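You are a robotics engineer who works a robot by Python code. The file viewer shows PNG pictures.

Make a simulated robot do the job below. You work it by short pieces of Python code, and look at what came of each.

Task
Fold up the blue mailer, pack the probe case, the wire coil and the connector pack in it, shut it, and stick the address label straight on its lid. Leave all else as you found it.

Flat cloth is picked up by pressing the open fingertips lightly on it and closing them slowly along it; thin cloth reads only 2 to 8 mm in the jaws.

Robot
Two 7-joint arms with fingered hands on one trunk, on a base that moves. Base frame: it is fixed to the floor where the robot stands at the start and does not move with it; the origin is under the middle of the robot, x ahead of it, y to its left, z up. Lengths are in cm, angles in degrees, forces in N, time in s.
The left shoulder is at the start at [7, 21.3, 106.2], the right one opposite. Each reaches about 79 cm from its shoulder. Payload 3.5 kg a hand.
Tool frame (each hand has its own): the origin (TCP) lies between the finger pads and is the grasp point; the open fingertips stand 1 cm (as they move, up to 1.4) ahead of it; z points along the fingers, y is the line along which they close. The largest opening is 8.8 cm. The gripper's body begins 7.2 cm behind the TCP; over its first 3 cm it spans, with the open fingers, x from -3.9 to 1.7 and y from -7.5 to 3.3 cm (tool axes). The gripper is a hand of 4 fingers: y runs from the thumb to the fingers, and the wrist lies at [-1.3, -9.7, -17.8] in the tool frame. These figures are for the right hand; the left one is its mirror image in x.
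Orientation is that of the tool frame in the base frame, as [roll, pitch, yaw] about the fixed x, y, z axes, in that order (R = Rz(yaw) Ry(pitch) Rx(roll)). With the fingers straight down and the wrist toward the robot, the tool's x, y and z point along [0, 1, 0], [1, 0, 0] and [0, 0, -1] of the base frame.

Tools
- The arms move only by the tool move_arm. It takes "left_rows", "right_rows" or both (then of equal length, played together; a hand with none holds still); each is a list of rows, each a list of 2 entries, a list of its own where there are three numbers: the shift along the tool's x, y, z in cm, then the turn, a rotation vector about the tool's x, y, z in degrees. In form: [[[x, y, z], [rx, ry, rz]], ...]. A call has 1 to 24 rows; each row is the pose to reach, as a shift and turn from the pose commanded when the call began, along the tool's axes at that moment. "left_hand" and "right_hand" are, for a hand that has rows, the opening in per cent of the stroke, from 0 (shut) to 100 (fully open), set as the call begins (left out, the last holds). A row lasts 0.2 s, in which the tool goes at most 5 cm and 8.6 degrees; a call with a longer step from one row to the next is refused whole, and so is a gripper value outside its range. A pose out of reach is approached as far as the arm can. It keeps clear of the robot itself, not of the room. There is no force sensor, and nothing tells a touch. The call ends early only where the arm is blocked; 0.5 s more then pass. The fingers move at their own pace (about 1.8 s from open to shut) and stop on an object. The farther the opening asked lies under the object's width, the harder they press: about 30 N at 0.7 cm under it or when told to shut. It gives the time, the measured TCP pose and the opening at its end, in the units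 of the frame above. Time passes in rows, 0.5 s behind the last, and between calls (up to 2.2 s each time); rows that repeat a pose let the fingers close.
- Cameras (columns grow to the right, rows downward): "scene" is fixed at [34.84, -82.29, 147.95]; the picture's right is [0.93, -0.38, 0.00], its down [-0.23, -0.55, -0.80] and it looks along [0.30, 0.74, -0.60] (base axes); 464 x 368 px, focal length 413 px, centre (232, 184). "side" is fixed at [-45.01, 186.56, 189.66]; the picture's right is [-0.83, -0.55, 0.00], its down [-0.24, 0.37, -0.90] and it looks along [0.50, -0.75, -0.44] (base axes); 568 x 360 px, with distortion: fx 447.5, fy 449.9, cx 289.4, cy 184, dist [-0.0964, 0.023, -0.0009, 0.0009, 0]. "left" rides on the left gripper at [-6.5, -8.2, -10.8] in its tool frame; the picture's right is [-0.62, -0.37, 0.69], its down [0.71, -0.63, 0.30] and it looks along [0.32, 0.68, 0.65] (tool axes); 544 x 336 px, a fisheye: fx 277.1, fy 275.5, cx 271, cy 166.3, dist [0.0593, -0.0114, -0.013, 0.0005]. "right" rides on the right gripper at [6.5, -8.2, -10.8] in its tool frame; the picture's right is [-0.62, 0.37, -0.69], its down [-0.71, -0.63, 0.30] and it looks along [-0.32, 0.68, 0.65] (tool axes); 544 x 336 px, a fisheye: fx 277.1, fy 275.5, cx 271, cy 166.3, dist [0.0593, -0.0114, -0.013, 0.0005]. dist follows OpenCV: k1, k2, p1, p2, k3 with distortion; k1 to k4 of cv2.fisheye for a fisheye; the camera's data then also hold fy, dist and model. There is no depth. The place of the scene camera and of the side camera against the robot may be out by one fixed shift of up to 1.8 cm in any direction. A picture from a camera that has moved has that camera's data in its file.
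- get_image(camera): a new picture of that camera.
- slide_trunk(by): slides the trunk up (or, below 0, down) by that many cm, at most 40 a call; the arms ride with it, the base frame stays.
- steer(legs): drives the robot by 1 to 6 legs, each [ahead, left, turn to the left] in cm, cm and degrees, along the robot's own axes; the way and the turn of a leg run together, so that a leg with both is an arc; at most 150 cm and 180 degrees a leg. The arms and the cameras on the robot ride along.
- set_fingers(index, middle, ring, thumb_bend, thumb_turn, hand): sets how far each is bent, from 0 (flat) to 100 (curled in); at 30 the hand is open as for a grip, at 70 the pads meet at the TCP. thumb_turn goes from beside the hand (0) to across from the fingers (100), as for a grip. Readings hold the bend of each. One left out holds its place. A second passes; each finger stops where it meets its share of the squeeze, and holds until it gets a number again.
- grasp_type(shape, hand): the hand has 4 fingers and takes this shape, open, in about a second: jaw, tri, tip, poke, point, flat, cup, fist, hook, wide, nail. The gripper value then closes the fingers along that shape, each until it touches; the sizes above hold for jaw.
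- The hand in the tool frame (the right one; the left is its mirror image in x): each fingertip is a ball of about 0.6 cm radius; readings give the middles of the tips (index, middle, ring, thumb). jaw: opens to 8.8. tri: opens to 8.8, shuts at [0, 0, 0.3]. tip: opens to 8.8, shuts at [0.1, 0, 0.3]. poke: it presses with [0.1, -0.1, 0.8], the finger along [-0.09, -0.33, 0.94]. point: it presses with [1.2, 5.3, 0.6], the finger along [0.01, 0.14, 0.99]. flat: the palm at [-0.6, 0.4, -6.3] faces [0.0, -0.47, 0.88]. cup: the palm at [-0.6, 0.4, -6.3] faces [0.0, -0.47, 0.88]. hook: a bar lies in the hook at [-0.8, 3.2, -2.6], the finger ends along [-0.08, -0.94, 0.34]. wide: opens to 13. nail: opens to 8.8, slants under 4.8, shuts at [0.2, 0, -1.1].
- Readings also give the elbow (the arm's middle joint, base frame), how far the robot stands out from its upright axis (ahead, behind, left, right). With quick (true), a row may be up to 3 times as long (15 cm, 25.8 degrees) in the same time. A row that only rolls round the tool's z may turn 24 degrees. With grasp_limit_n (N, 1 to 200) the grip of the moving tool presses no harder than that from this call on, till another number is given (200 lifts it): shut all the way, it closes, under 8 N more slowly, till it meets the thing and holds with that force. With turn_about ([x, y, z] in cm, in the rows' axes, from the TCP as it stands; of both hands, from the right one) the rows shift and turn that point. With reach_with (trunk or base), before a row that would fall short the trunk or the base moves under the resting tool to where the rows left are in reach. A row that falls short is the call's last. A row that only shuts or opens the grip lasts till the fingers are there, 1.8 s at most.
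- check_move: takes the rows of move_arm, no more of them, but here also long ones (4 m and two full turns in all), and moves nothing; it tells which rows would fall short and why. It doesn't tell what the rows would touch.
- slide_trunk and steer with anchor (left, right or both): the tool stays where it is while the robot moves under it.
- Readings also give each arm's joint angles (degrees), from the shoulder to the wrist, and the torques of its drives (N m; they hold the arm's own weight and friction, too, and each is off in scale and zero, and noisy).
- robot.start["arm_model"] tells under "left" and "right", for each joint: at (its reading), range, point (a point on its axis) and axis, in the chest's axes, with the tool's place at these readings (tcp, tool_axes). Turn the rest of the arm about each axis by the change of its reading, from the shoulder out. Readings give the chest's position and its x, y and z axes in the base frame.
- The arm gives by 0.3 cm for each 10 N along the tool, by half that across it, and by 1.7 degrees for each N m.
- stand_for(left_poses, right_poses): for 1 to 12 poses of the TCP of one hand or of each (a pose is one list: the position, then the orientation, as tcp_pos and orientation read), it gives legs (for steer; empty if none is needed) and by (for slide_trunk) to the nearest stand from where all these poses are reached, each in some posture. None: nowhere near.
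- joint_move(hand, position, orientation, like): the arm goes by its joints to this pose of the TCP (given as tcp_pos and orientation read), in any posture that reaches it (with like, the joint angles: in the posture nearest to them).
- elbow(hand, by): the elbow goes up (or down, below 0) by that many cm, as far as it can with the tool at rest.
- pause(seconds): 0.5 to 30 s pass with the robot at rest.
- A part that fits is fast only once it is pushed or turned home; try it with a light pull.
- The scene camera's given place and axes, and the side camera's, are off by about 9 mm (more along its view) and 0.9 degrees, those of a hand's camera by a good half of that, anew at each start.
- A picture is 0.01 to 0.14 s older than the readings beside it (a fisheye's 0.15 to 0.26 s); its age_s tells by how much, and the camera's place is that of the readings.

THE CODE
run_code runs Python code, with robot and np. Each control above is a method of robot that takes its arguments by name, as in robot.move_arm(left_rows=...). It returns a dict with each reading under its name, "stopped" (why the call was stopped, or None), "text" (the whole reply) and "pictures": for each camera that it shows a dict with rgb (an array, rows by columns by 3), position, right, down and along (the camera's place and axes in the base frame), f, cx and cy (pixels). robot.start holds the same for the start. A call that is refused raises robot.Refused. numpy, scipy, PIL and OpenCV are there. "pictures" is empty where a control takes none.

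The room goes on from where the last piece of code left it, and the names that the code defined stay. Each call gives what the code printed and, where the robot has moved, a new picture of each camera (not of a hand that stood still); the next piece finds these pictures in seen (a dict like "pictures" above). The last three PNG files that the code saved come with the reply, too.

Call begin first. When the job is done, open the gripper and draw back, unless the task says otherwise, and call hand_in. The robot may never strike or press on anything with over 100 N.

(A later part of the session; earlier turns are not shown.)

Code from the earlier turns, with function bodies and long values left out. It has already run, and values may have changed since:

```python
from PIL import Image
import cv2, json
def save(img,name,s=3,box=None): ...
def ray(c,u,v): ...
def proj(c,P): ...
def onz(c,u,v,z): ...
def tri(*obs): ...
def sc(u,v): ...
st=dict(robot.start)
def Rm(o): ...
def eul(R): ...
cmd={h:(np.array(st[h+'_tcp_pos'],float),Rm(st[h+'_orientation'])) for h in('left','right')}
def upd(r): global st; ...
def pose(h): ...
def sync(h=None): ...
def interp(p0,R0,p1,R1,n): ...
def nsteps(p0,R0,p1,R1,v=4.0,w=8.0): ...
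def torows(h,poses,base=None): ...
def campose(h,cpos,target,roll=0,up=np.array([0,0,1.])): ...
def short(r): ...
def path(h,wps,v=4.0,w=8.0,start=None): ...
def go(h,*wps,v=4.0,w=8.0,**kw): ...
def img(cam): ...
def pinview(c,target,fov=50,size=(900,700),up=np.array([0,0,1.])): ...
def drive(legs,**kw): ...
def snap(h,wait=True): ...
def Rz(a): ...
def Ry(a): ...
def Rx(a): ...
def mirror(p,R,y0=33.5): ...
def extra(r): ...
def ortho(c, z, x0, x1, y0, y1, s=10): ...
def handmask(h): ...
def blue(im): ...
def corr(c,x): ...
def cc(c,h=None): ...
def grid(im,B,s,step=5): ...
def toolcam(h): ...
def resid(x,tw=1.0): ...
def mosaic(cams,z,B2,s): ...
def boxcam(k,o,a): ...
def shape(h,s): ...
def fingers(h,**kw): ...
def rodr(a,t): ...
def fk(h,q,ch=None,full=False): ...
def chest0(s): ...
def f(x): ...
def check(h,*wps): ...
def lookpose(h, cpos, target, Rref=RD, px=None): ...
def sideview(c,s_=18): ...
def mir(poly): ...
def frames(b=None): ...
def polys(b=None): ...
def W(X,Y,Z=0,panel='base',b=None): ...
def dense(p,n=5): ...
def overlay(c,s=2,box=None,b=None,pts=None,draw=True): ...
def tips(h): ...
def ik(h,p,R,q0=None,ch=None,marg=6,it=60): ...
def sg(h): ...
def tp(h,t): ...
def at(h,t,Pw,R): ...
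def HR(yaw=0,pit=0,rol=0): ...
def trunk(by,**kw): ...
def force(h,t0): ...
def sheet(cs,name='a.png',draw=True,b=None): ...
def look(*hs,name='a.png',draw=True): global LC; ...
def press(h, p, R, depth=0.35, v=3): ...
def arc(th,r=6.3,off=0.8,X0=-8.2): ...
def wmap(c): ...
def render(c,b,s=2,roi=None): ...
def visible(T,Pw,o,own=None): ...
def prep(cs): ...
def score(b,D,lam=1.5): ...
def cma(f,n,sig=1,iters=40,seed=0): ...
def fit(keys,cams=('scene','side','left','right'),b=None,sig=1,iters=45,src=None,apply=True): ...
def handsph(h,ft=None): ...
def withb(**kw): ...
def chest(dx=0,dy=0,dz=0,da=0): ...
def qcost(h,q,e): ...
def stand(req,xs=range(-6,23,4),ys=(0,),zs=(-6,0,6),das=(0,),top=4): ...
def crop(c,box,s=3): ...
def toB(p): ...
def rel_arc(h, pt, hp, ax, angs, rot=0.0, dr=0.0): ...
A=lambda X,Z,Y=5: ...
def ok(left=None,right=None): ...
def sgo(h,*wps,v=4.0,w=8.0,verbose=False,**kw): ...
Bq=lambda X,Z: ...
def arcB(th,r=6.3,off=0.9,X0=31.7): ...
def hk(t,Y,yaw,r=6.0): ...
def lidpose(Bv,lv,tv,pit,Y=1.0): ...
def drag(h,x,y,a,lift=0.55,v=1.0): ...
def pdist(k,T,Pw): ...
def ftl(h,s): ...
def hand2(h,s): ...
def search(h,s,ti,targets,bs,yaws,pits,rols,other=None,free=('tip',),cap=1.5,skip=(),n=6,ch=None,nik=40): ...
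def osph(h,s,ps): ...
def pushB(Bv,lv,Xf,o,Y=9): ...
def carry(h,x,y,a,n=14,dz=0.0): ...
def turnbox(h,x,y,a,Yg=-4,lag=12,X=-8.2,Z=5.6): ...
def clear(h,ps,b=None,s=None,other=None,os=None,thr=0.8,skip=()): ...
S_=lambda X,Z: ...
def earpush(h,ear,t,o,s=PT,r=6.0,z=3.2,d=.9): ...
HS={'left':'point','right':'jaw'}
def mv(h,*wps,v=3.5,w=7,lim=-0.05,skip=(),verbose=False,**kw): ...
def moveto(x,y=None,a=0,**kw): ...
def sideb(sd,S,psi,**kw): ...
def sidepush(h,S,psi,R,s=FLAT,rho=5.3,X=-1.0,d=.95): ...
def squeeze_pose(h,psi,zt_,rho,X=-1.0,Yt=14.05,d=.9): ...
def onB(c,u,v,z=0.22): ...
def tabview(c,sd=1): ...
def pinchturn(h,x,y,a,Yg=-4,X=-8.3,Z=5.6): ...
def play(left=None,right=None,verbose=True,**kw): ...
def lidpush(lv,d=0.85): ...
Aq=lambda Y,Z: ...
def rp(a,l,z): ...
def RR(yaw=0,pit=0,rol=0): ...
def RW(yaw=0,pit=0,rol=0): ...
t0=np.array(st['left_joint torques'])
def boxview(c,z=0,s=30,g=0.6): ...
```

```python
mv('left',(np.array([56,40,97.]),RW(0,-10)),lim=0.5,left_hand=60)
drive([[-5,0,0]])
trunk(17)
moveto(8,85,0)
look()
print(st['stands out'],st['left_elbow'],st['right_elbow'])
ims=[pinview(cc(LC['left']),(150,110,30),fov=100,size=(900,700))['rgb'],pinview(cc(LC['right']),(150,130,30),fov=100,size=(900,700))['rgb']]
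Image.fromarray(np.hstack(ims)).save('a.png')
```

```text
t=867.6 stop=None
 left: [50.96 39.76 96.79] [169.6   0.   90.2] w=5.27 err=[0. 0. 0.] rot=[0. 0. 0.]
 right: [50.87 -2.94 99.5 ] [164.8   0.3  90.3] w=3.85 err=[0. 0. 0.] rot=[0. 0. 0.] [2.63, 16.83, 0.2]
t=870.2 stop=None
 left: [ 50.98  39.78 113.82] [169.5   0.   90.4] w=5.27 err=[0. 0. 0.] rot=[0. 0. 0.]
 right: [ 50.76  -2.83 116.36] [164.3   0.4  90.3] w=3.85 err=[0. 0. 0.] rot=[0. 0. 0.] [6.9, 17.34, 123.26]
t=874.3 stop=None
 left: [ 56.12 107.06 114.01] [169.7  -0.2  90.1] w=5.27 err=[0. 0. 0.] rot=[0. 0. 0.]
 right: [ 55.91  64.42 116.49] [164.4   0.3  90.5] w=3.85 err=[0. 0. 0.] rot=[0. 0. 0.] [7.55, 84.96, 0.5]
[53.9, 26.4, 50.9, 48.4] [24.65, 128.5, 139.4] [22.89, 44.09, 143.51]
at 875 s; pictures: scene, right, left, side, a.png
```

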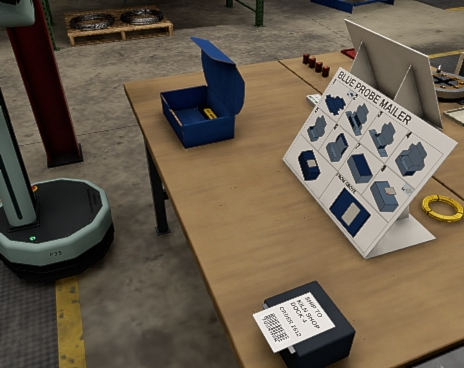

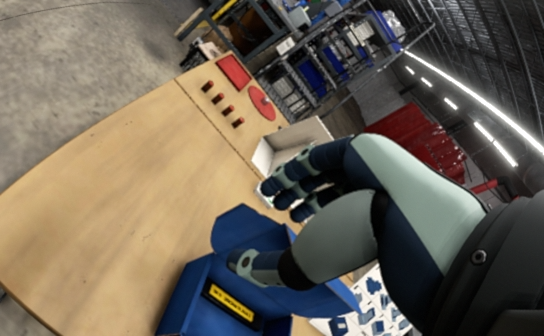

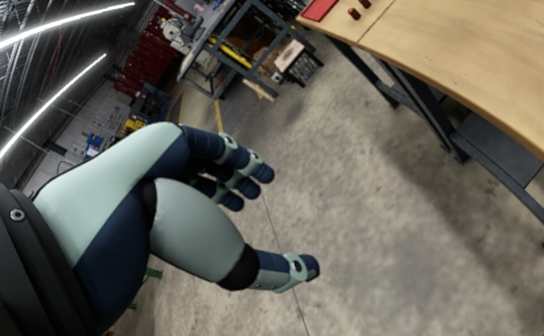

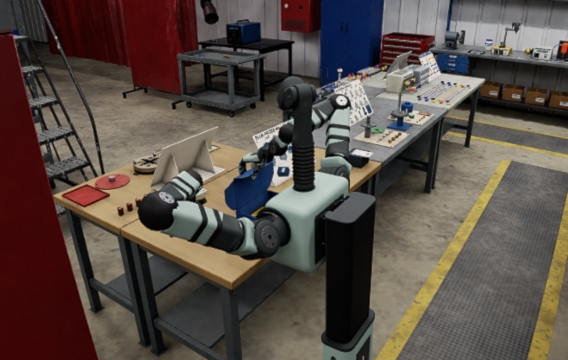

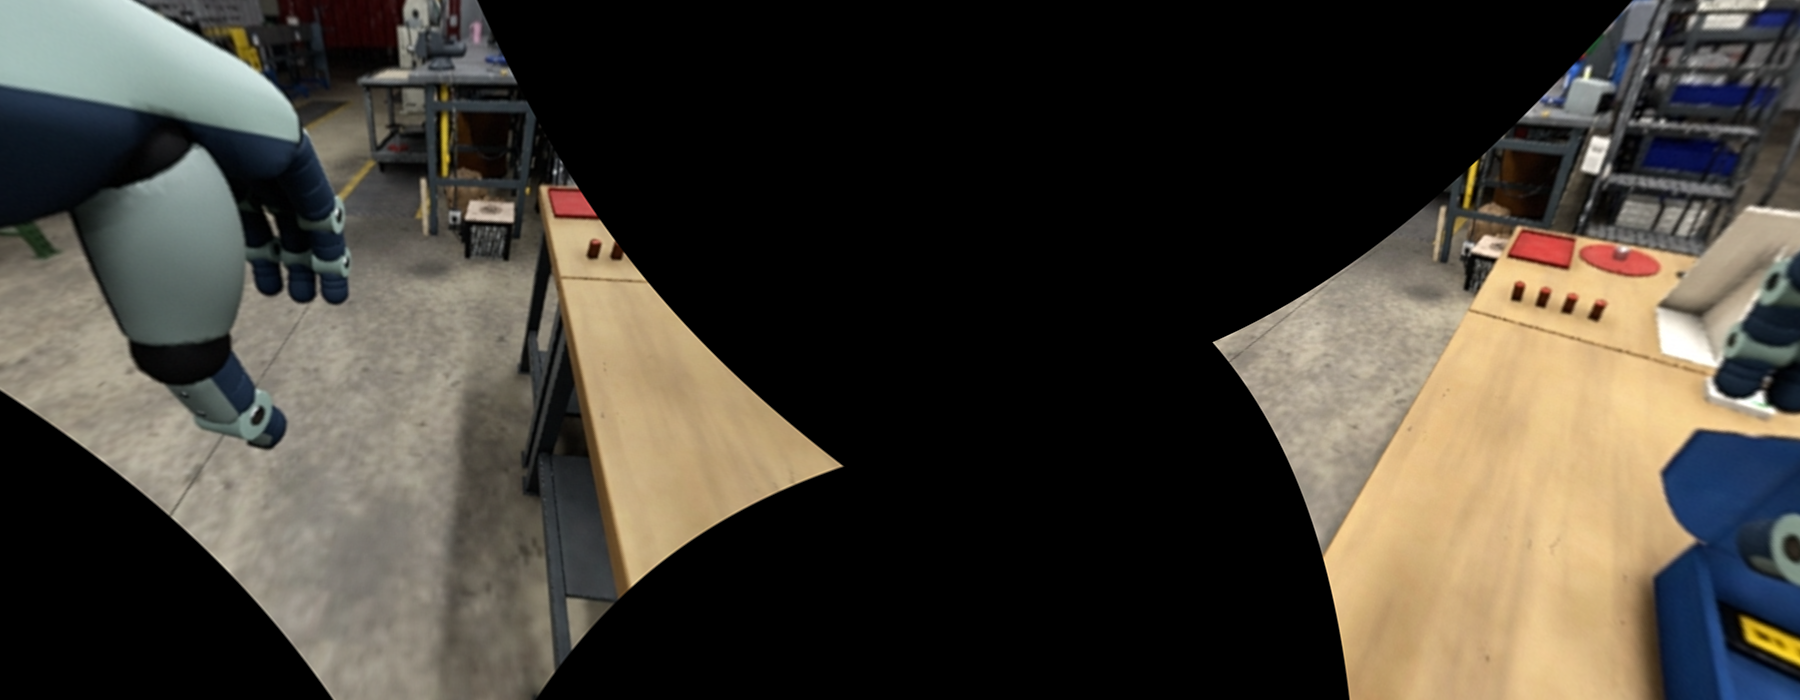

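```python
v=pinview(cc(LC['left']),(150,110,30),fov=100,size=(900,700))
print('crate',onz(v,487,258,0),'bench',onz(v,432,237,0),'leg',onz(v,525,373,0),onz(v,530,492,0))
drive([[0,0,-15]])
def mt(x,y,a=None):
    x0,y0,a0=st['robot x, y, heading'];d=Rz(-a0)@np.array([x-x0,y-y0,0])
    r=drive([[float(d[0]),float(d[1]),0]])
    if r['stopped']: raise RuntimeError('drive stopped')
def turnto(a):
    a0=st['robot x, y, heading'][2];r=drive([[0,0,float((a-a0+180)%360-180)]])
    if r['stopped']: raise RuntimeError('drive stopped')
mt(16,101);mt(45,122)
print(st['left_elbow'])
mt(120,126)
look()
```

```text
crate [278.61  96.5    0.  ] bench [307.1  137.43   0.  ] leg [170.82  77.35   0.  ] [112.78  79.    -0.  ]
t=876.7 stop=None
 left: [ 60.34  93.37 113.98] [169.6  -0.1  74.4] w=5.27 err=[0. 0. 0.] rot=[0. 0. 0.]
 right: [ 48.57  52.17 116.42] [164.5   0.4  74.7] w=3.85 err=[0. 0. 0.] rot=[0. 0. 0.] [7.41, 84.88, -15.2]
t=878.9 stop=None
 left: [ 68.68 111.3  113.83] [169.4   0.3  74.8] w=5.27 err=[0. 0. 0.] rot=[0. 0. 0.]
 right: [ 57.32  70.03 116.8 ] [163.8   1.1  75.1] w=3.85 err=[0. 0. 0.] rot=[0. 0. 0.] [16.3, 100.88, -14.8]
t=881.9 stop=None
 left: [ 97.62 131.54 113.83] [169.4  -0.2  74.9] w=5.27 err=[0. 0. 0.] rot=[0. 0. 0.]
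 right: [ 86.16  90.37 116.39] [163.6   0.6  75. ] w=3.85 err=[0. 0. 0.] rot=[0. 0. 0.] [45.07, 122.27, -14.9]
[74.84, 158.48, 138.94]
t=886.9 stop=None
 left: [170.57 134.16 113.76] [169.7  -0.2  74. ] w=5.27 err=[0. 0. 0.] rot=[0. 0. 0.]
 right: [158.49  93.22 116.32] [163.8   0.5  74.2] w=3.85 err=[0. 0. 0.] rot=[0. 0. 0.] [117.8, 126.06, -15.8]
at 887 s; pictures: scene, right, left, side
```

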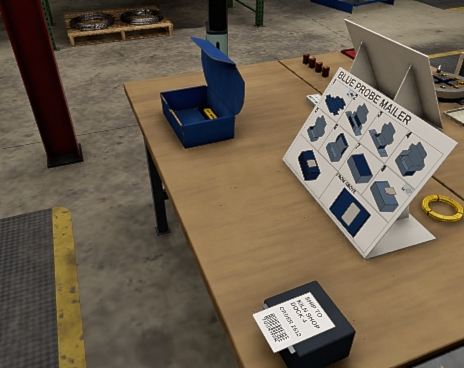

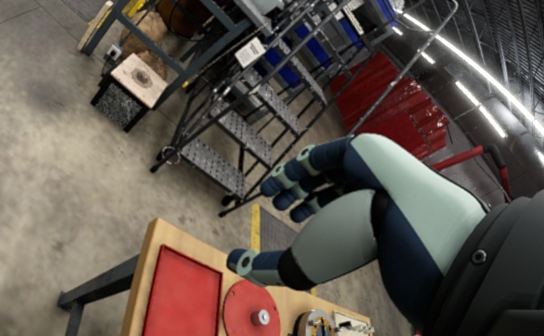

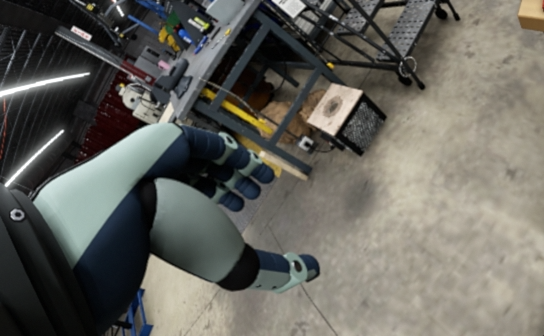

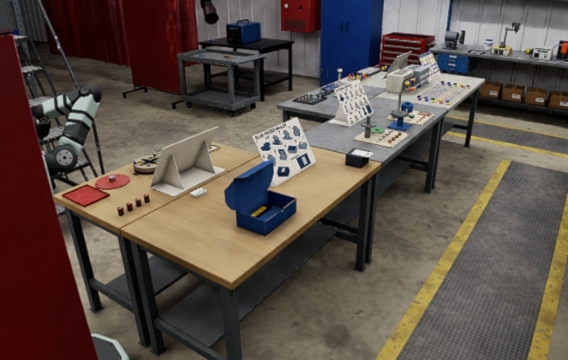

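```python
r_=cc(LC['right']);l_=cc(LC['left'])
for nm,u,vv in [('ladder foot L',153,170),('ladder foot R',221,215),('crate',127,132),('crate2',91,104),('mat',256,205)]: print(nm,onz(r_,u,vv,0))
for nm,u,vv in [('ladder foot L',422,87),('ladder foot R',457,19),('crate',361,155),('crate2',386,118)]: print(nm,onz(l_,u,vv,0))
print('t2 corner',onz(r_,157,218,80))
v=pinview(r_,(290,20,60),fov=90,size=(1000,900));Image.fromarray(v['rgb']).save('a.png')
```

```text
ladder foot L [264.06  58.9    0.  ]
ladder foot R [263.39   0.86   0.  ]
crate [277.67  84.21   0.  ]
crate2 [278.19 112.27   0.  ]
mat [294.19 -35.87   0.  ]
ladder foot L [263.31  58.01   0.  ]
ladder foot R [262.66   0.3    0.  ]
crate [278.03 111.6    0.  ]
crate2 [276.26  84.     0.  ]
t2 corner [180.31  83.03  80.  ]
at 887 s; pictures: a.png
```

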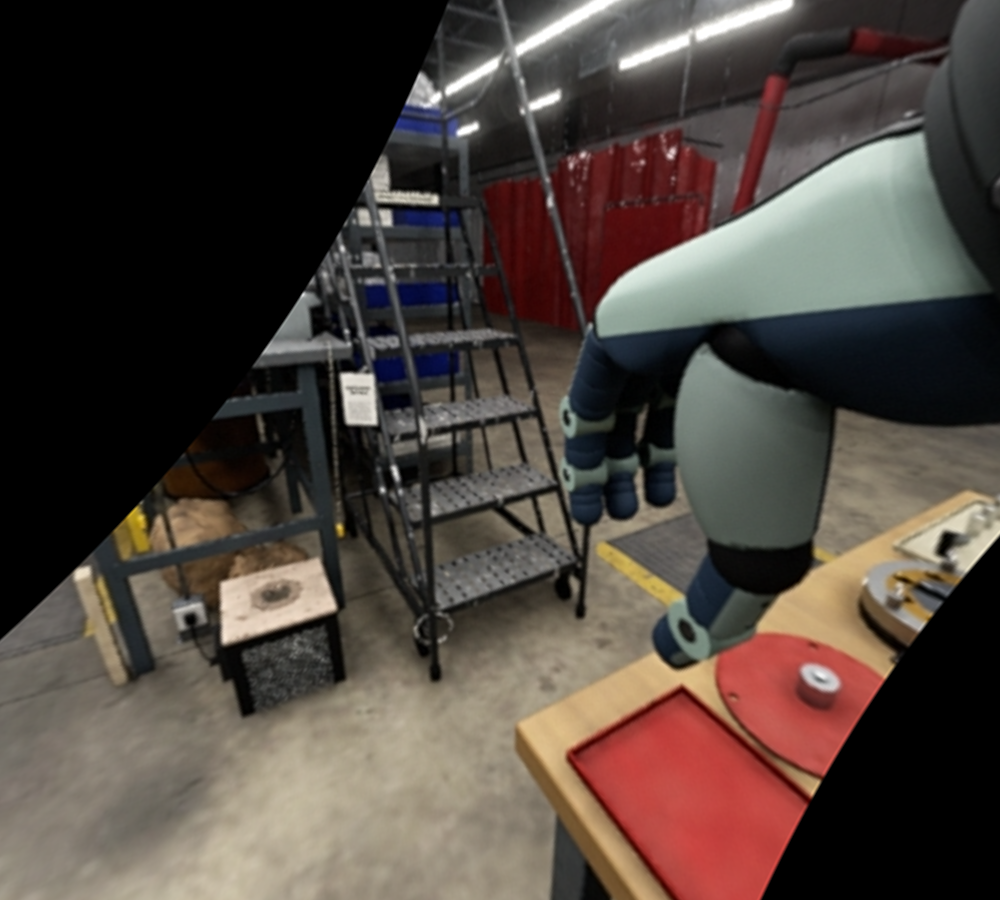

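```python
mt(205,126);turnto(-100);turnto(180);mt(219,108);mt(220,70);mt(220,20);mt(220,-25);mt(220,-72)
look()
```

```text
t=893.3 stop=None
 left: [259.45 134.97 113.7 ] [169.7  -0.1  74.6] w=5.27 err=[0. 0. 0.] rot=[0. 0. 0.]
 right: [247.67  93.89 116.41] [163.7   0.5  74.8] w=3.85 err=[0. 0. 0.] rot=[0. 0. 0.] [206.51, 126.7, -15.4]
t=897.2 stop=None
 left: [220.96  74.48 113.69] [169.6  -0.4  -9.2] w=5.27 err=[0. 0. 0.] rot=[0. 0. 0.]
 right: [178.87  81.83 116.34] [163.7   0.5  -9.1] w=3.85 err=[0. 0. 0.] rot=[0. 0. 0.] [206.23, 126.15, -99.3]
t=901.0 stop=None
 left: [156.94 106.01 113.74] [169.5  -0.3 -92.8] w=5.27 err=[0. 0. 0.] rot=[0. 0. 0.]
 right: [159.37 148.7  116.26] [163.7   0.4 -92.7] w=3.85 err=[0. 0. 0.] rot=[0. 0. 0.] [206.57, 126.12, 177.6]
t=903.2 stop=None
 left: [169.49  87.38 113.79] [169.5  -0.1 -92.9] w=5.27 err=[0. 0. 0.] rot=[0. 0. 0.]
 right: [172.03 129.97 116.5 ] [163.6   0.5 -92.8] w=3.85 err=[0. 0. 0.] rot=[0. 0. 0.] [219.02, 107.5, 177.4]
t=906.2 stop=None
 left: [170.4   49.44 113.77] [169.6  -0.2 -92.7] w=5.27 err=[0. 0. 0.] rot=[0. 0. 0.]
 right: [172.87  92.23 116.34] [163.7   0.5 -92.8] w=3.85 err=[0. 0. 0.] rot=[0. 0. 0.] [220.05, 69.81, 177.2]
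t=909.8 stop=None
 left: [170.35   0.17 113.66] [169.6  -0.2 -92.7] w=5.27 err=[0. 0. 0.] rot=[0. 0. 0.]
 right: [172.8   42.63 116.38] [163.8   0.6 -92.6] w=3.85 err=[0. 0. 0.] rot=[0. 0. 0.] [219.88, 20.21, 177.3]
t=913.3 stop=None
 left: [171.27 -46.54 113.8 ] [169.7  -0.7 -91.6] w=5.27 err=[0. 0. 0.] rot=[0. 0. 0.]
 right: [172.99  -3.93 116.42] [163.6   0.3 -91.4] w=3.85 err=[0. 0. 0.] rot=[0. 0. 0.] [220.38, -25.77, 178.4]
t=916.5 stop=None
 left: [171.09 -92.13 113.77] [169.5  -0.5 -91.6] w=5.27 err=[0. 0. 0.] rot=[0. 0. 0.]
 right: [172.57 -49.33 116.62] [163.5   0.4 -91.2] w=3.85 err=[0. 0. 0.] rot=[0. 0. 0.] [220.24, -71.06, 178.9]
at 917 s; pictures: scene, right, left, side
```

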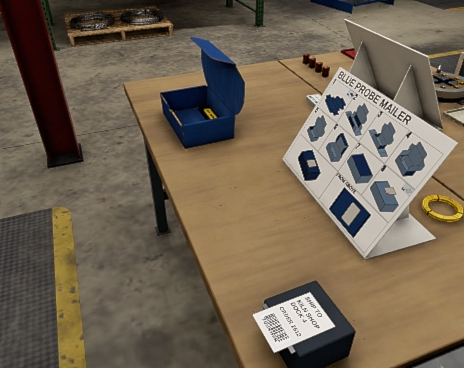

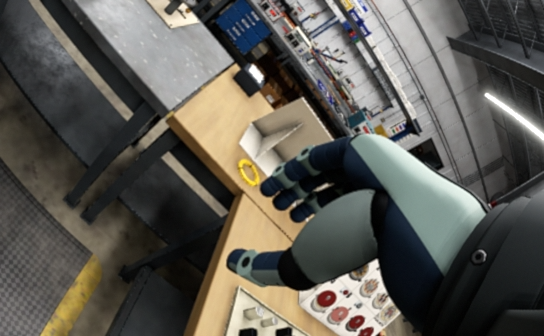

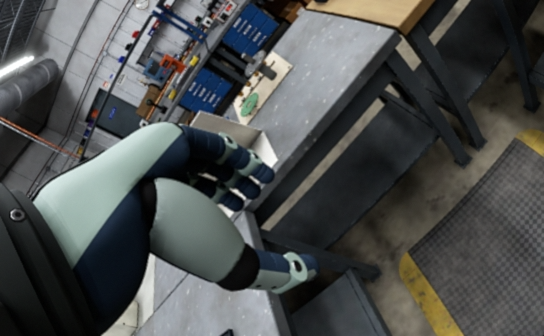

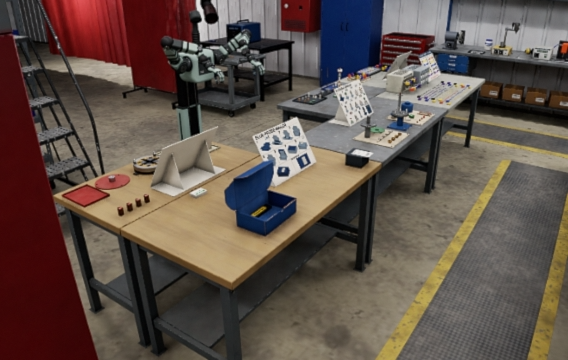

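```python
cc0=np.array([110.7,-28.1,81.3]);yw=125
pg=cc0+4.0*np.array([np.cos(np.radians(yw)),np.sin(np.radians(yw)),0]);Rg=RW(yw)
mt(175,-68);turnto(158)
print(pose('right')[0],pose('left')[0])
for dx in (-23,-19):
  for dz in (0,-8,-14):
    ch=chest(dx,3,dz,0);o=[]
    for p in (pg,pg+[0,0,12]):
        q,e=ik('right',p,Rg,q0=np.array(st['right_joint angles']),ch=ch,it=60);o.append((round(qcost('right',q,e),1),q.round().astype(int).tolist()))
    print(dx,dz,o)
```

```text
t=920.4 stop=None
 left: [125.31 -87.83 114.05] [169.5  -0.6 -92.2] w=5.27 err=[0. 0. 0.] rot=[0. 0. 0.]
 right: [127.34 -45.01 116.62] [163.3   0.5 -91.9] w=3.85 err=[0. 0. 0.] rot=[0. 0. 0.] [174.75, -66.9, 177.8]
t=922.1 stop=None
 left: [121.02 -70.04 113.82] [ 169.7   -0.5 -111.9] w=5.27 err=[0. 0. 0.] rot=[0. 0. 0.]
 right: [137.28 -30.56 116.49] [ 163.6    0.4 -111.5] w=3.85 err=[0. 0. 0.] rot=[0. 0. 0.] [174.9, -67.06, 158.1]
[137.28 -30.56 116.49] [121.02 -70.04 113.82]
-23 0 [(np.float64(0.0), [94, 13, 36, 85, 48, 28, 19]), (np.float64(0.0), [114, 15, 37, 100, 55, 19, 24])]
-23 -8 [(np.float64(0.0), [107, 15, 36, 96, 53, 22, 23]), (np.float64(0.0), [126, 17, 38, 105, 59, 10, 23])]
-23 -14 [(np.float64(0.0), [117, 16, 37, 102, 56, 17, 24]), (np.float64(0.0), [134, 18, 39, 105, 61, 2, 20])]
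-19 0 [(np.float64(0.0), [91, 9, 37, 73, 48, 21, 14]), (np.float64(0.0), [110, 12, 38, 88, 55, 14, 19])]
-19 -8 [(np.float64(0.0), [104, 11, 38, 84, 53, 17, 18]), (np.float64(0.0), [122, 13, 39, 93, 58, 6, 18])]
-19 -14 [(np.float64(0.0), [113, 12, 38, 90, 56, 12, 19]), (np.float64(0.0), [130, 13, 40, 93, 60, -1, 16])]
at 922 s; pictures: scene, right, left, side
```

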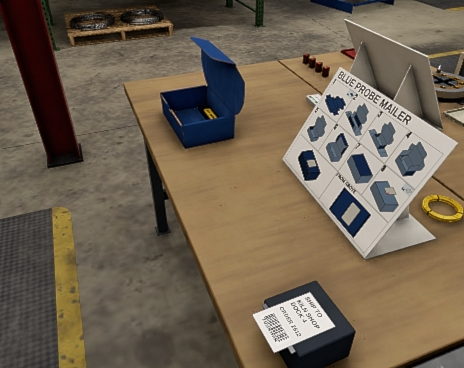

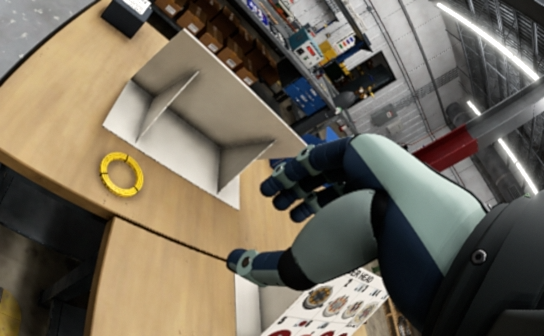

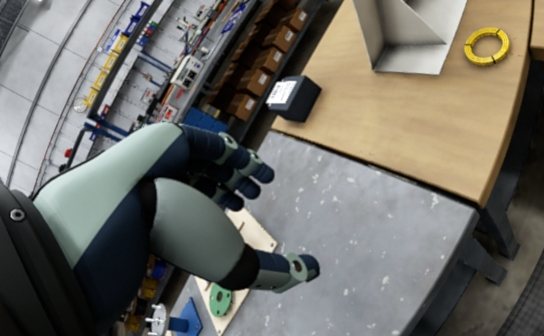

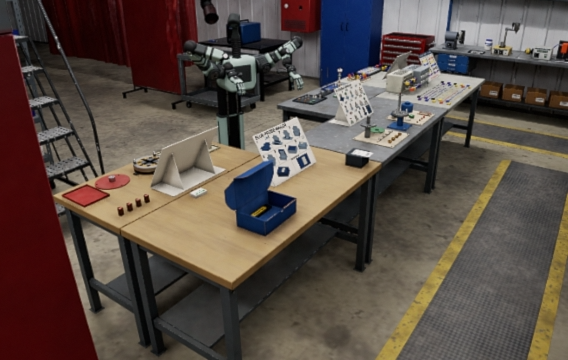

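```python
look();CR=cc(LC['right']);CL=cc(LC['left'])
print('strut',tri((CR,138,141),(CL,446,44)),tri((CR,198,70),(CR,198,70),(CL,446,44))[1])
mt(154,-64)
sgo('right',(np.array([114,-31,102.]),RW(140,-5)),(pg+[1.5,-1.5,9],Rg),right_hand=48)
look()
B=(100,120,-38,-18);ims=[]
for c in (cc(LC['right']),cc(LC['left']),CR):
    im,_=ortho(c,81.0,*B,s=28);ims.append(grid(im,B,28,2))
Image.fromarray(np.hstack(ims)).save('a.png')
```

```text
strut (array([100.36, -26.65,  79.97]), [0.42, 0.42]) [5.5, 5.5, 11.01]
t=924.9 stop=None
 left: [100.81 -67.36 113.78] [ 169.8   -0.6 -111.7] w=5.27 err=[0. 0. 0.] rot=[0. 0. 0.]
 right: [116.82 -27.78 116.43] [ 163.8    0.4 -111.3] w=3.85 err=[0. 0. 0.] rot=[0. 0. 0.] [153.96, -64.68, 158.6]
at 928 s; pictures: scene, right, left, side, a.png
```

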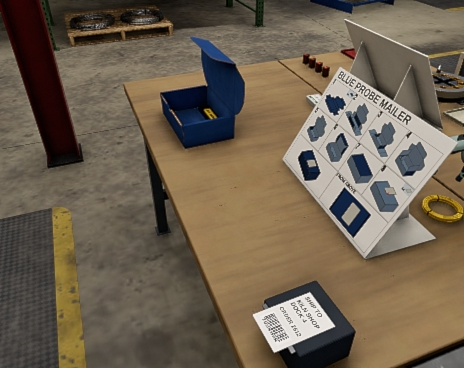

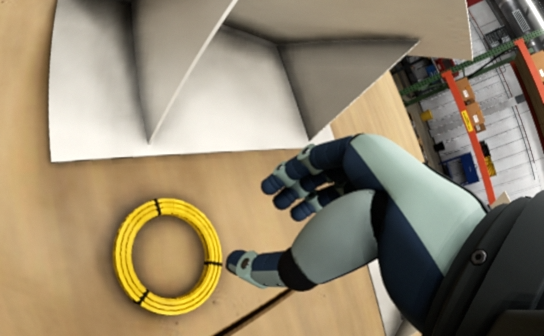

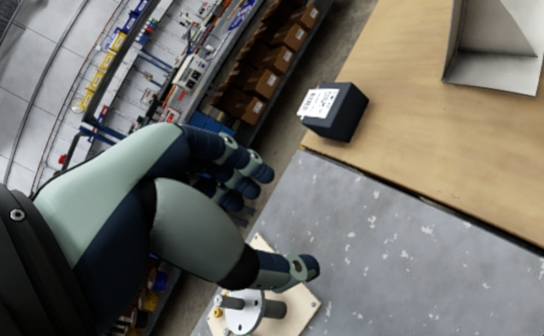

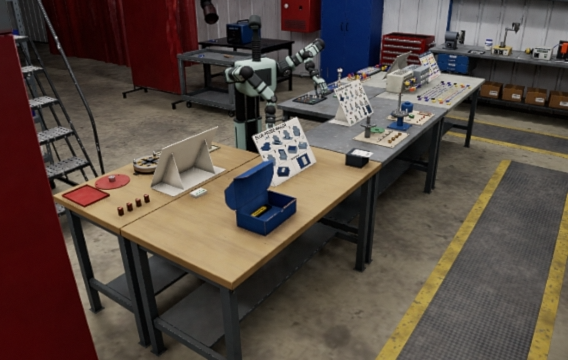

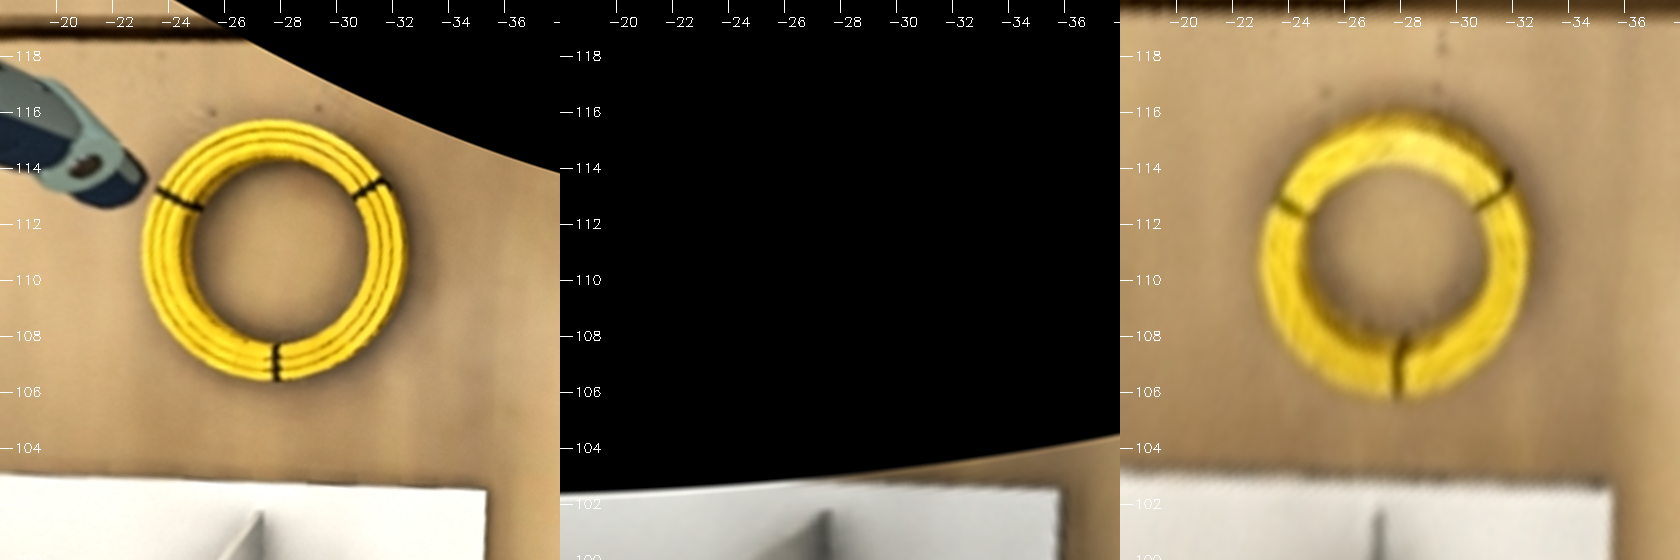

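```python
cc0=np.array([111.05,-27.85,81.28])
pg=cc0+3.95*np.array([np.cos(np.radians(yw)),np.sin(np.radians(yw)),0])
sync('right');go('right',(pg+[0,0,2.5],Rg),v=2.5,verbose=False,right_hand=42);sync('right');go('right',(pg,Rg),v=1)
print(tips('right'))
play(right=[cmd['right']]*7,right_hand=0,grasp_limit_n=20)
print(st['right_fingertips'])
go('right',(pg+[0,0,2],Rg),v=0.8,verbose=False);go('right',(pg+[1.5,-1.5,10],Rg),v=2.5)
print(st['right_fingertips'])
```

```text
t=930.4 stop=None
 left: [100.72 -67.47 113.86] [ 169.6   -0.5 -111.6] w=5.27 err=[-0.09 -0.11  0.08] rot=[0.17 0.15 0.1 ]
 right: [108.38 -24.7   81.07] [ 180.    -0.1 -145. ] w=3.66 err=[-0.4  -0.09 -0.21] rot=[-0.06  0.08 -0.  ]
[[106.52 -22.99  80.81]
 [107.65 -22.15  80.75]
 [108.85 -21.33  81.07]
 [109.72 -26.73  80.76]]
t=933.0 stop=None
 left: [100.73 -67.48 113.87] [ 169.5   -0.5 -111.6] w=5.27 err=[-0.08 -0.12  0.09] rot=[0.2  0.24 0.1 ]
 right: [108.4  -24.71  81.1 ] [ 179.9   -0.2 -145. ] w=0.38 err=[-0.38 -0.1  -0.18] rot=[-0.03  0.22 -0.  ]
[[0.45, 0.91, 0.32], [-0.92, 0.76, 0.29], [-2.23, 0.3, -0.03], [0.16, -0.97, 0.21]]
t=935.3 stop=None
 left: [100.77 -67.5  113.88] [ 169.5   -0.5 -111.6] w=5.27 err=[-0.04 -0.14  0.1 ] rot=[0.2  0.24 0.1 ]
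 right: [109.87 -26.09  91.4 ] [ 179.9   -0.2 -145. ] w=0.28 err=[-0.41  0.02  0.12] rot=[-0.03  0.22 -0.  ]
[[0.49, 0.82, 0.44], [-0.92, 0.76, 0.29], [-2.27, 0.42, 0.09], [-0.05, -1.02, 0.33]]
at 935 s; pictures: scene, right, side
```

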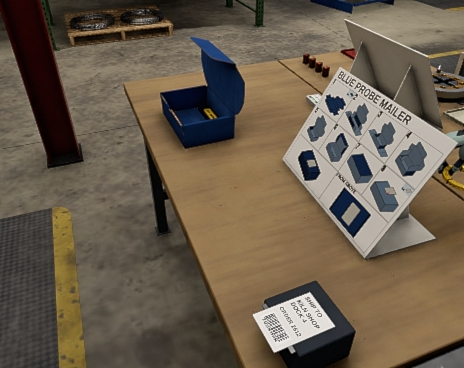

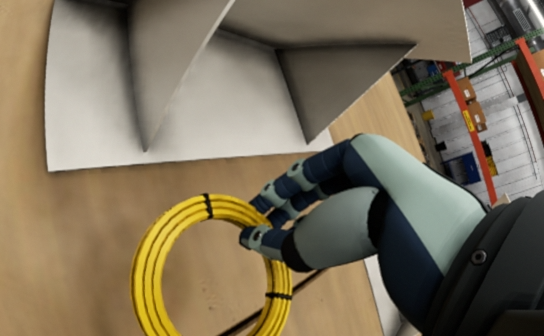

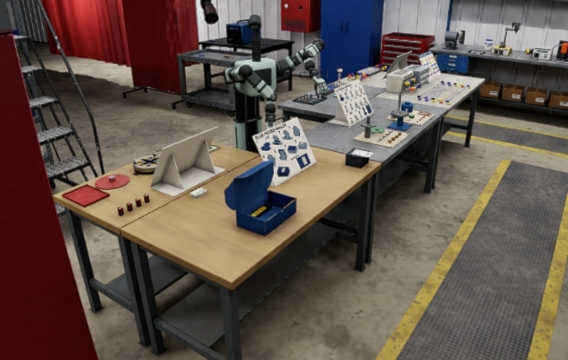

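```python
a=snap('right')
p0=cmd['right'][0]
go('right',(p0+[0,-4,0],None),(p0+[0,-4,-4],None),(p0+[0,-4,1],None),(p0+[0,-4,-4],None),(p0,None),v=4,verbose=False)
upd(robot.pause(seconds=6))
b=snap('right');print(st['right_fingertips'],st['right_gripper_width'])
Image.fromarray(np.hstack([crop(a,(110,170,320,336),4),crop(b,(110,170,320,336),4)])).save('a.png')
```

```text
[[0.38, 0.92, 0.27], [-0.99, 0.68, 0.33], [-2.32, 0.28, 0.01], [-0.05, -1.02, 0.33]] 0.39
at 945 s; pictures: scene, side, a.png
```

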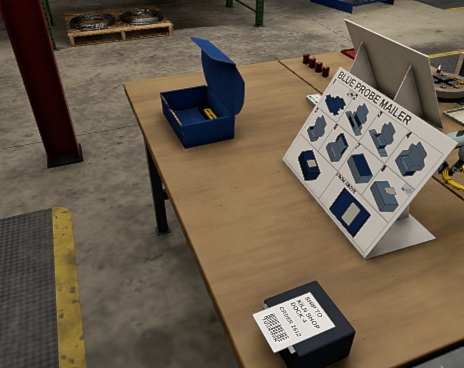

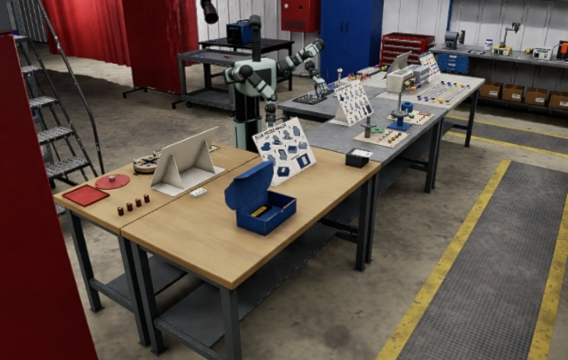

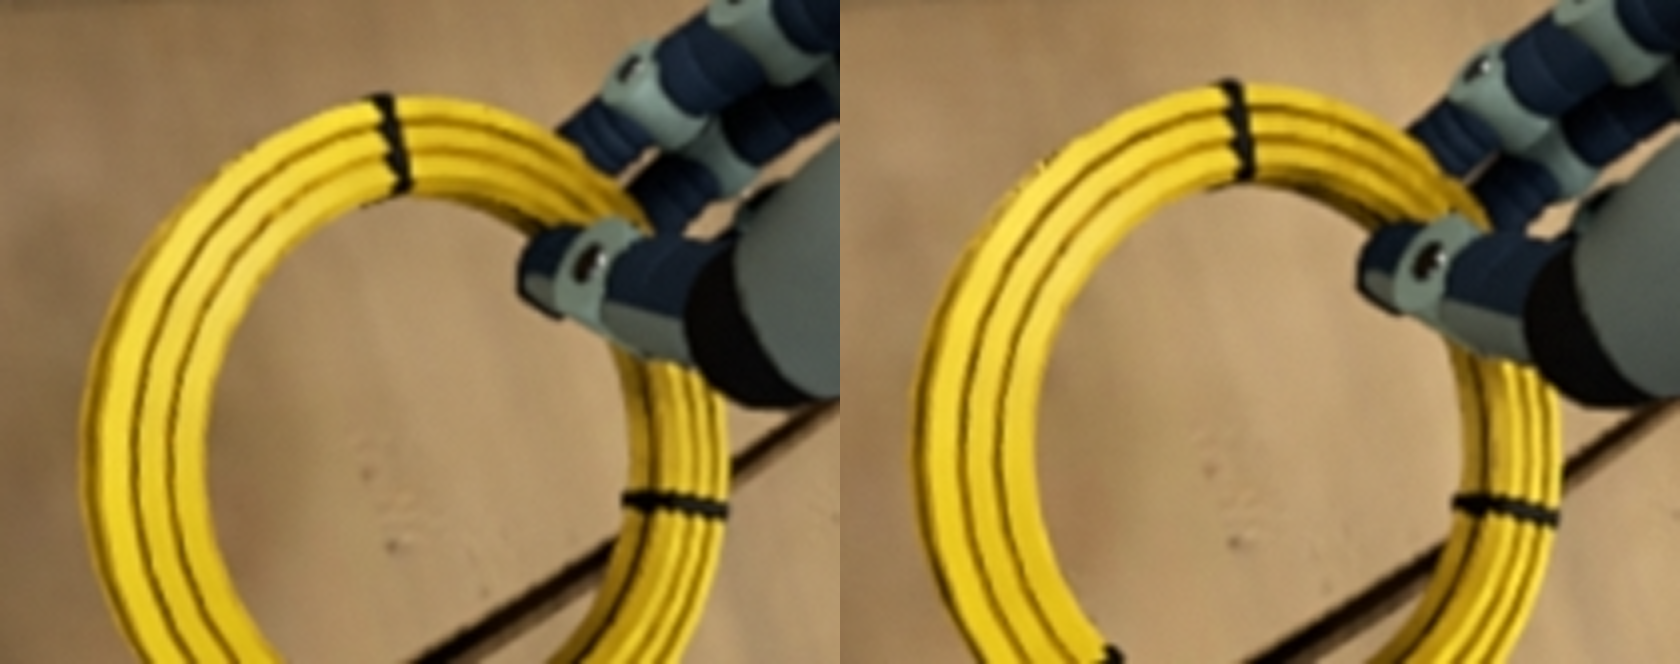

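```python
go('right',(p0+[0,-2,-5],None),v=2,verbose=False)
ims=[snap('right')]
for i in range(3):
    upd(robot.pause(seconds=10));ims.append(snap('right'));print(st['right_fingertips'],st['right_gripper_width'])
Image.fromarray(np.hstack([crop(a,(120,170,310,336),2.5) for a in ims])).save('a.png')
def ymask(c):
    im=c['rgb'].astype(float);m=(im[...,0]>150)&(im[...,2]<0.3*im[...,0]);vv,uu=np.nonzero(m);return uu.mean().round(2),vv.mean().round(2),len(uu),uu.min(),vv.min()
print([ymask(c) for c in ims])
```

```text
[[0.48, 0.87, 0.24], [-0.95, 0.66, 0.38], [-2.3, 0.39, 0.09], [-0.05, -1.02, 0.33]] 0.37
[[0.48, 0.87, 0.24], [-0.93, 0.68, 0.33], [-2.17, 0.32, -0.04], [0.12, -0.98, 0.31]] 0.38
[[0.35, 0.71, 0.28], [-0.86, 0.68, 0.41], [-2.42, 0.33, 0.04], [-0.03, -1.04, 0.19]] 0.43
[(np.float64(225.61), np.float64(247.93), 6619, np.int64(127), np.int64(70)), (np.float64(228.31), np.float64(249.0), 6130, np.int64(128), np.int64(70)), (np.float64(202.61), np.float64(251.73), 5419, np.int64(125), np.int64(41)), (np.float64(226.23), np.float64(247.26), 5945, np.int64(127), np.int64(41))]
at 978 s; pictures: scene, right, side, a.png
```

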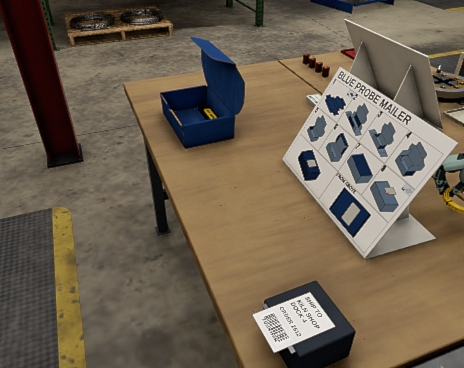

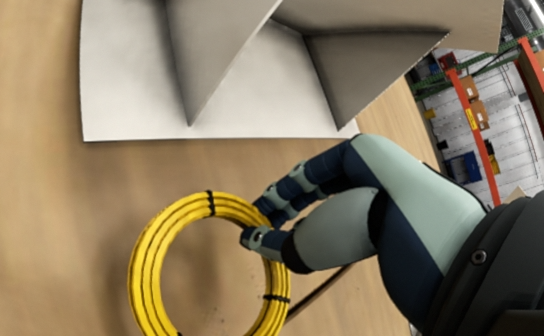

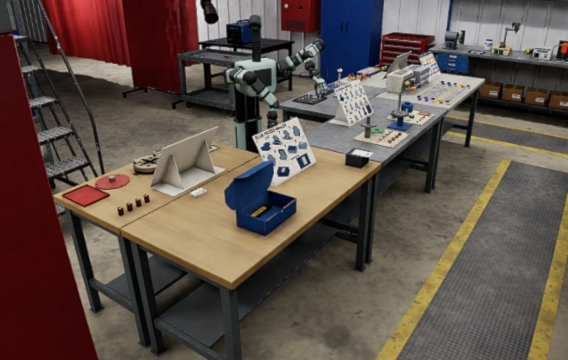

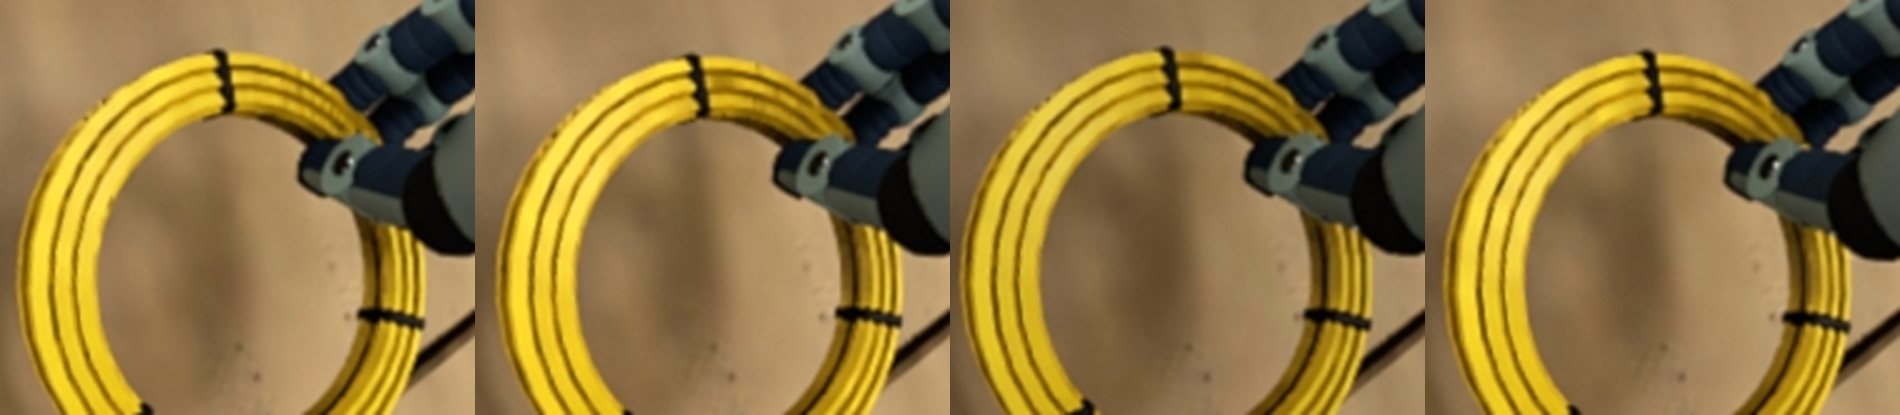

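```python
sgo('right',(np.array([114,-31,100.]),RW(140)),(np.array([114,-27,113.]),RW(158,-8)))
mt(178,-68);turnto(180);mt(220,-68)
print(st['right_gripper_width'])
mt(220,-25);mt(220,20);mt(220,70);mt(219,108);mt(205,124)
print(st['right_gripper_width'])
turnto(-135);mt(140,125);turnto(-90)
look()
```

```text
t=982.5 stop=None
 left: [124.89 -71.04 113.92] [ 169.6   -0.6 -111.4] w=5.26 err=[0. 0. 0.] rot=[0. 0. 0.]
 right: [137.7  -30.52 112.74] [ 171.9    0.  -112.1] w=0.41 err=[0. 0. 0.] rot=[0. 0. 0.] [178.02, -67.94, 158.4]
t=984.3 stop=None
 left: [129.7  -90.22 113.87] [169.7  -0.5 -90. ] w=5.26 err=[0. 0. 0.] rot=[0. 0. 0.]
 right: [126.95 -47.75 112.73] [172.2   0.  -90.6] w=0.4 err=[0. 0. 0.] rot=[0. 0. 0.] [178.25, -67.72, -180.1]
t=987.4 stop=None
 left: [172.75 -90.42 113.96] [169.5  -0.5 -90.5] w=5.26 err=[0. 0. 0.] rot=[0. 0. 0.]
 right: [170.31 -47.92 112.79] [171.9   0.  -91.1] w=0.41 err=[0. 0. 0.] rot=[0. 0. 0.] [221.08, -68.42, 179.6]
0.41
t=990.8 stop=None
 left: [171.76 -47.27 113.95] [169.9  -0.8 -90.5] w=5.26 err=[0. 0. 0.] rot=[0. 0. 0.]
 right: [169.47  -4.85 112.58] [172.   -0.3 -91.2] w=0.4 err=[0. 0. 0.] rot=[0. 0. 0.] [220.25, -25.39, 179.2]
t=994.4 stop=None
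 left: [171.46  -1.96 113.66] [169.8  -0.5 -89.8] w=5.26 err=[0. 0. 0.] rot=[0. 0. 0.]
 right: [168.41  40.38 112.32] [172.    0.  -90.5] w=0.33 err=[0. 0. 0.] rot=[0. 0. 0.] [219.43, 20.65, -179.9]
t=997.7 stop=None
 left: [171.84  47.9  113.62] [169.8  -0.3 -90.1] w=5.26 err=[0. 0. 0.] rot=[0. 0. 0.]
 right: [169.14  90.28 112.43] [172.1   0.2 -90.6] w=0.44 err=[0. 0. 0.] rot=[0. 0. 0.] [220.22, 70.17, 179.7]
t=1000.6 stop=None
 left: [170.47  85.63 113.7 ] [169.8  -0.4 -90.1] w=5.26 err=[0. 0. 0.] rot=[0. 0. 0.]
 right: [167.73 127.88 112.3 ] [172.1   0.1 -90.7] w=0.45 err=[0. 0. 0.] rot=[0. 0. 0.] [218.86, 107.49, 180.0]
t=1003.0 stop=None
 left: [156.51 102.08 113.74] [169.8  -0.4 -90. ] w=5.26 err=[0. 0. 0.] rot=[0. 0. 0.]
 right: [153.89 144.45 112.42] [172.1   0.1 -90.6] w=0.45 err=[0. 0. 0.] rot=[0. 0. 0.] [204.72, 124.42, -179.7]
0.45
t=1005.6 stop=None
 left: [186.28  74.53 113.81] [169.8  -0.4 -45.2] w=5.26 err=[0. 0. 0.] rot=[0. 0. 0.]
 right: [154.66 102.63 112.46] [172.1   0.  -45.7] w=0.39 err=[0. 0. 0.] rot=[0. 0. 0.] [204.84, 124.63, -135.5]
t=1009.9 stop=None
 left: [121.7   73.6  113.79] [169.8  -0.6 -45.5] w=5.26 err=[0. 0. 0.] rot=[0. 0. 0.]
 right: [ 89.91 101.82 112.5 ] [172.1  -0.1 -45.9] w=0.36 err=[0. 0. 0.] rot=[0. 0. 0.] [140.35, 123.48, -135.3]
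t=1012.5 stop=None
 left: [162.91  75.21 113.82] [169.8  -0.4  -0.1] w=5.26 err=[0. 0. 0.] rot=[0. 0. 0.]
 right: [120.36  72.33 112.4 ] [172.1   0.   -0.5] w=0.36 err=[0. 0. 0.] rot=[0. 0. 0.] [140.31, 123.67, -89.8]
at 1013 s; pictures: scene, right, left, side
```

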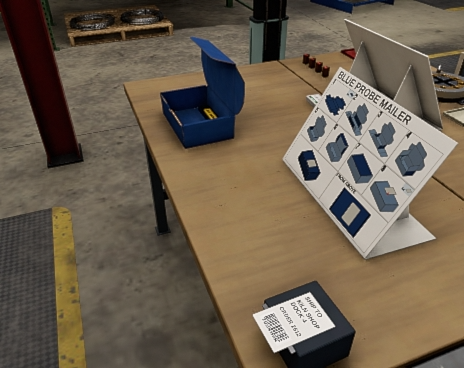

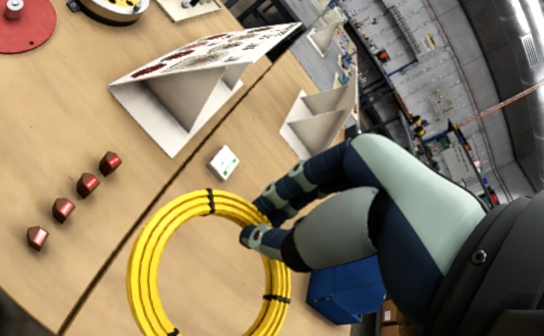

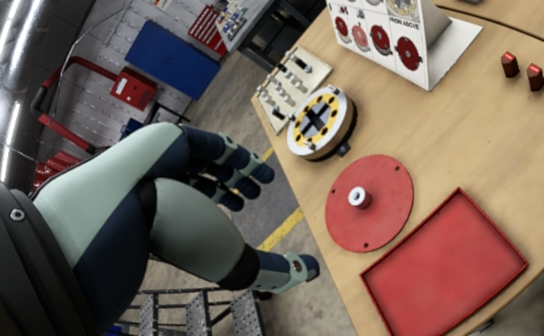

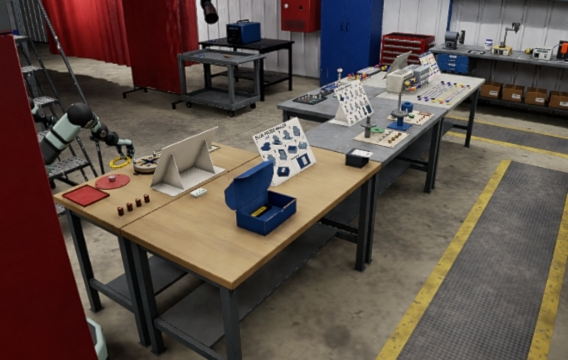

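```python
B=(102,126,26,50);ims=[]
for h in ('right','side','scene'):
    im,_=ortho(cc(LC[h]),82.0,*B,s=24);ims.append(grid(im,B,24,2))
Image.fromarray(np.hstack(ims)).save('a.png')
r_=cc(LC['right']);sd=cc(LC['side'])
print('stand foot',onz(r_,172,157,80),onz(r_,109,87,80),'top',tri((r_,244,63),(sd,161,148)))
save(LC['right']['rgb'],'b.png',8,(190,130,260,195))
```

```text
stand foot [123.24  45.71  80.  ] [141.96  45.31  80.  ] top (array([127.75,  46.73, 105.94]), [0.46, 0.46])
at 1013 s; pictures: a.png, b.png
```

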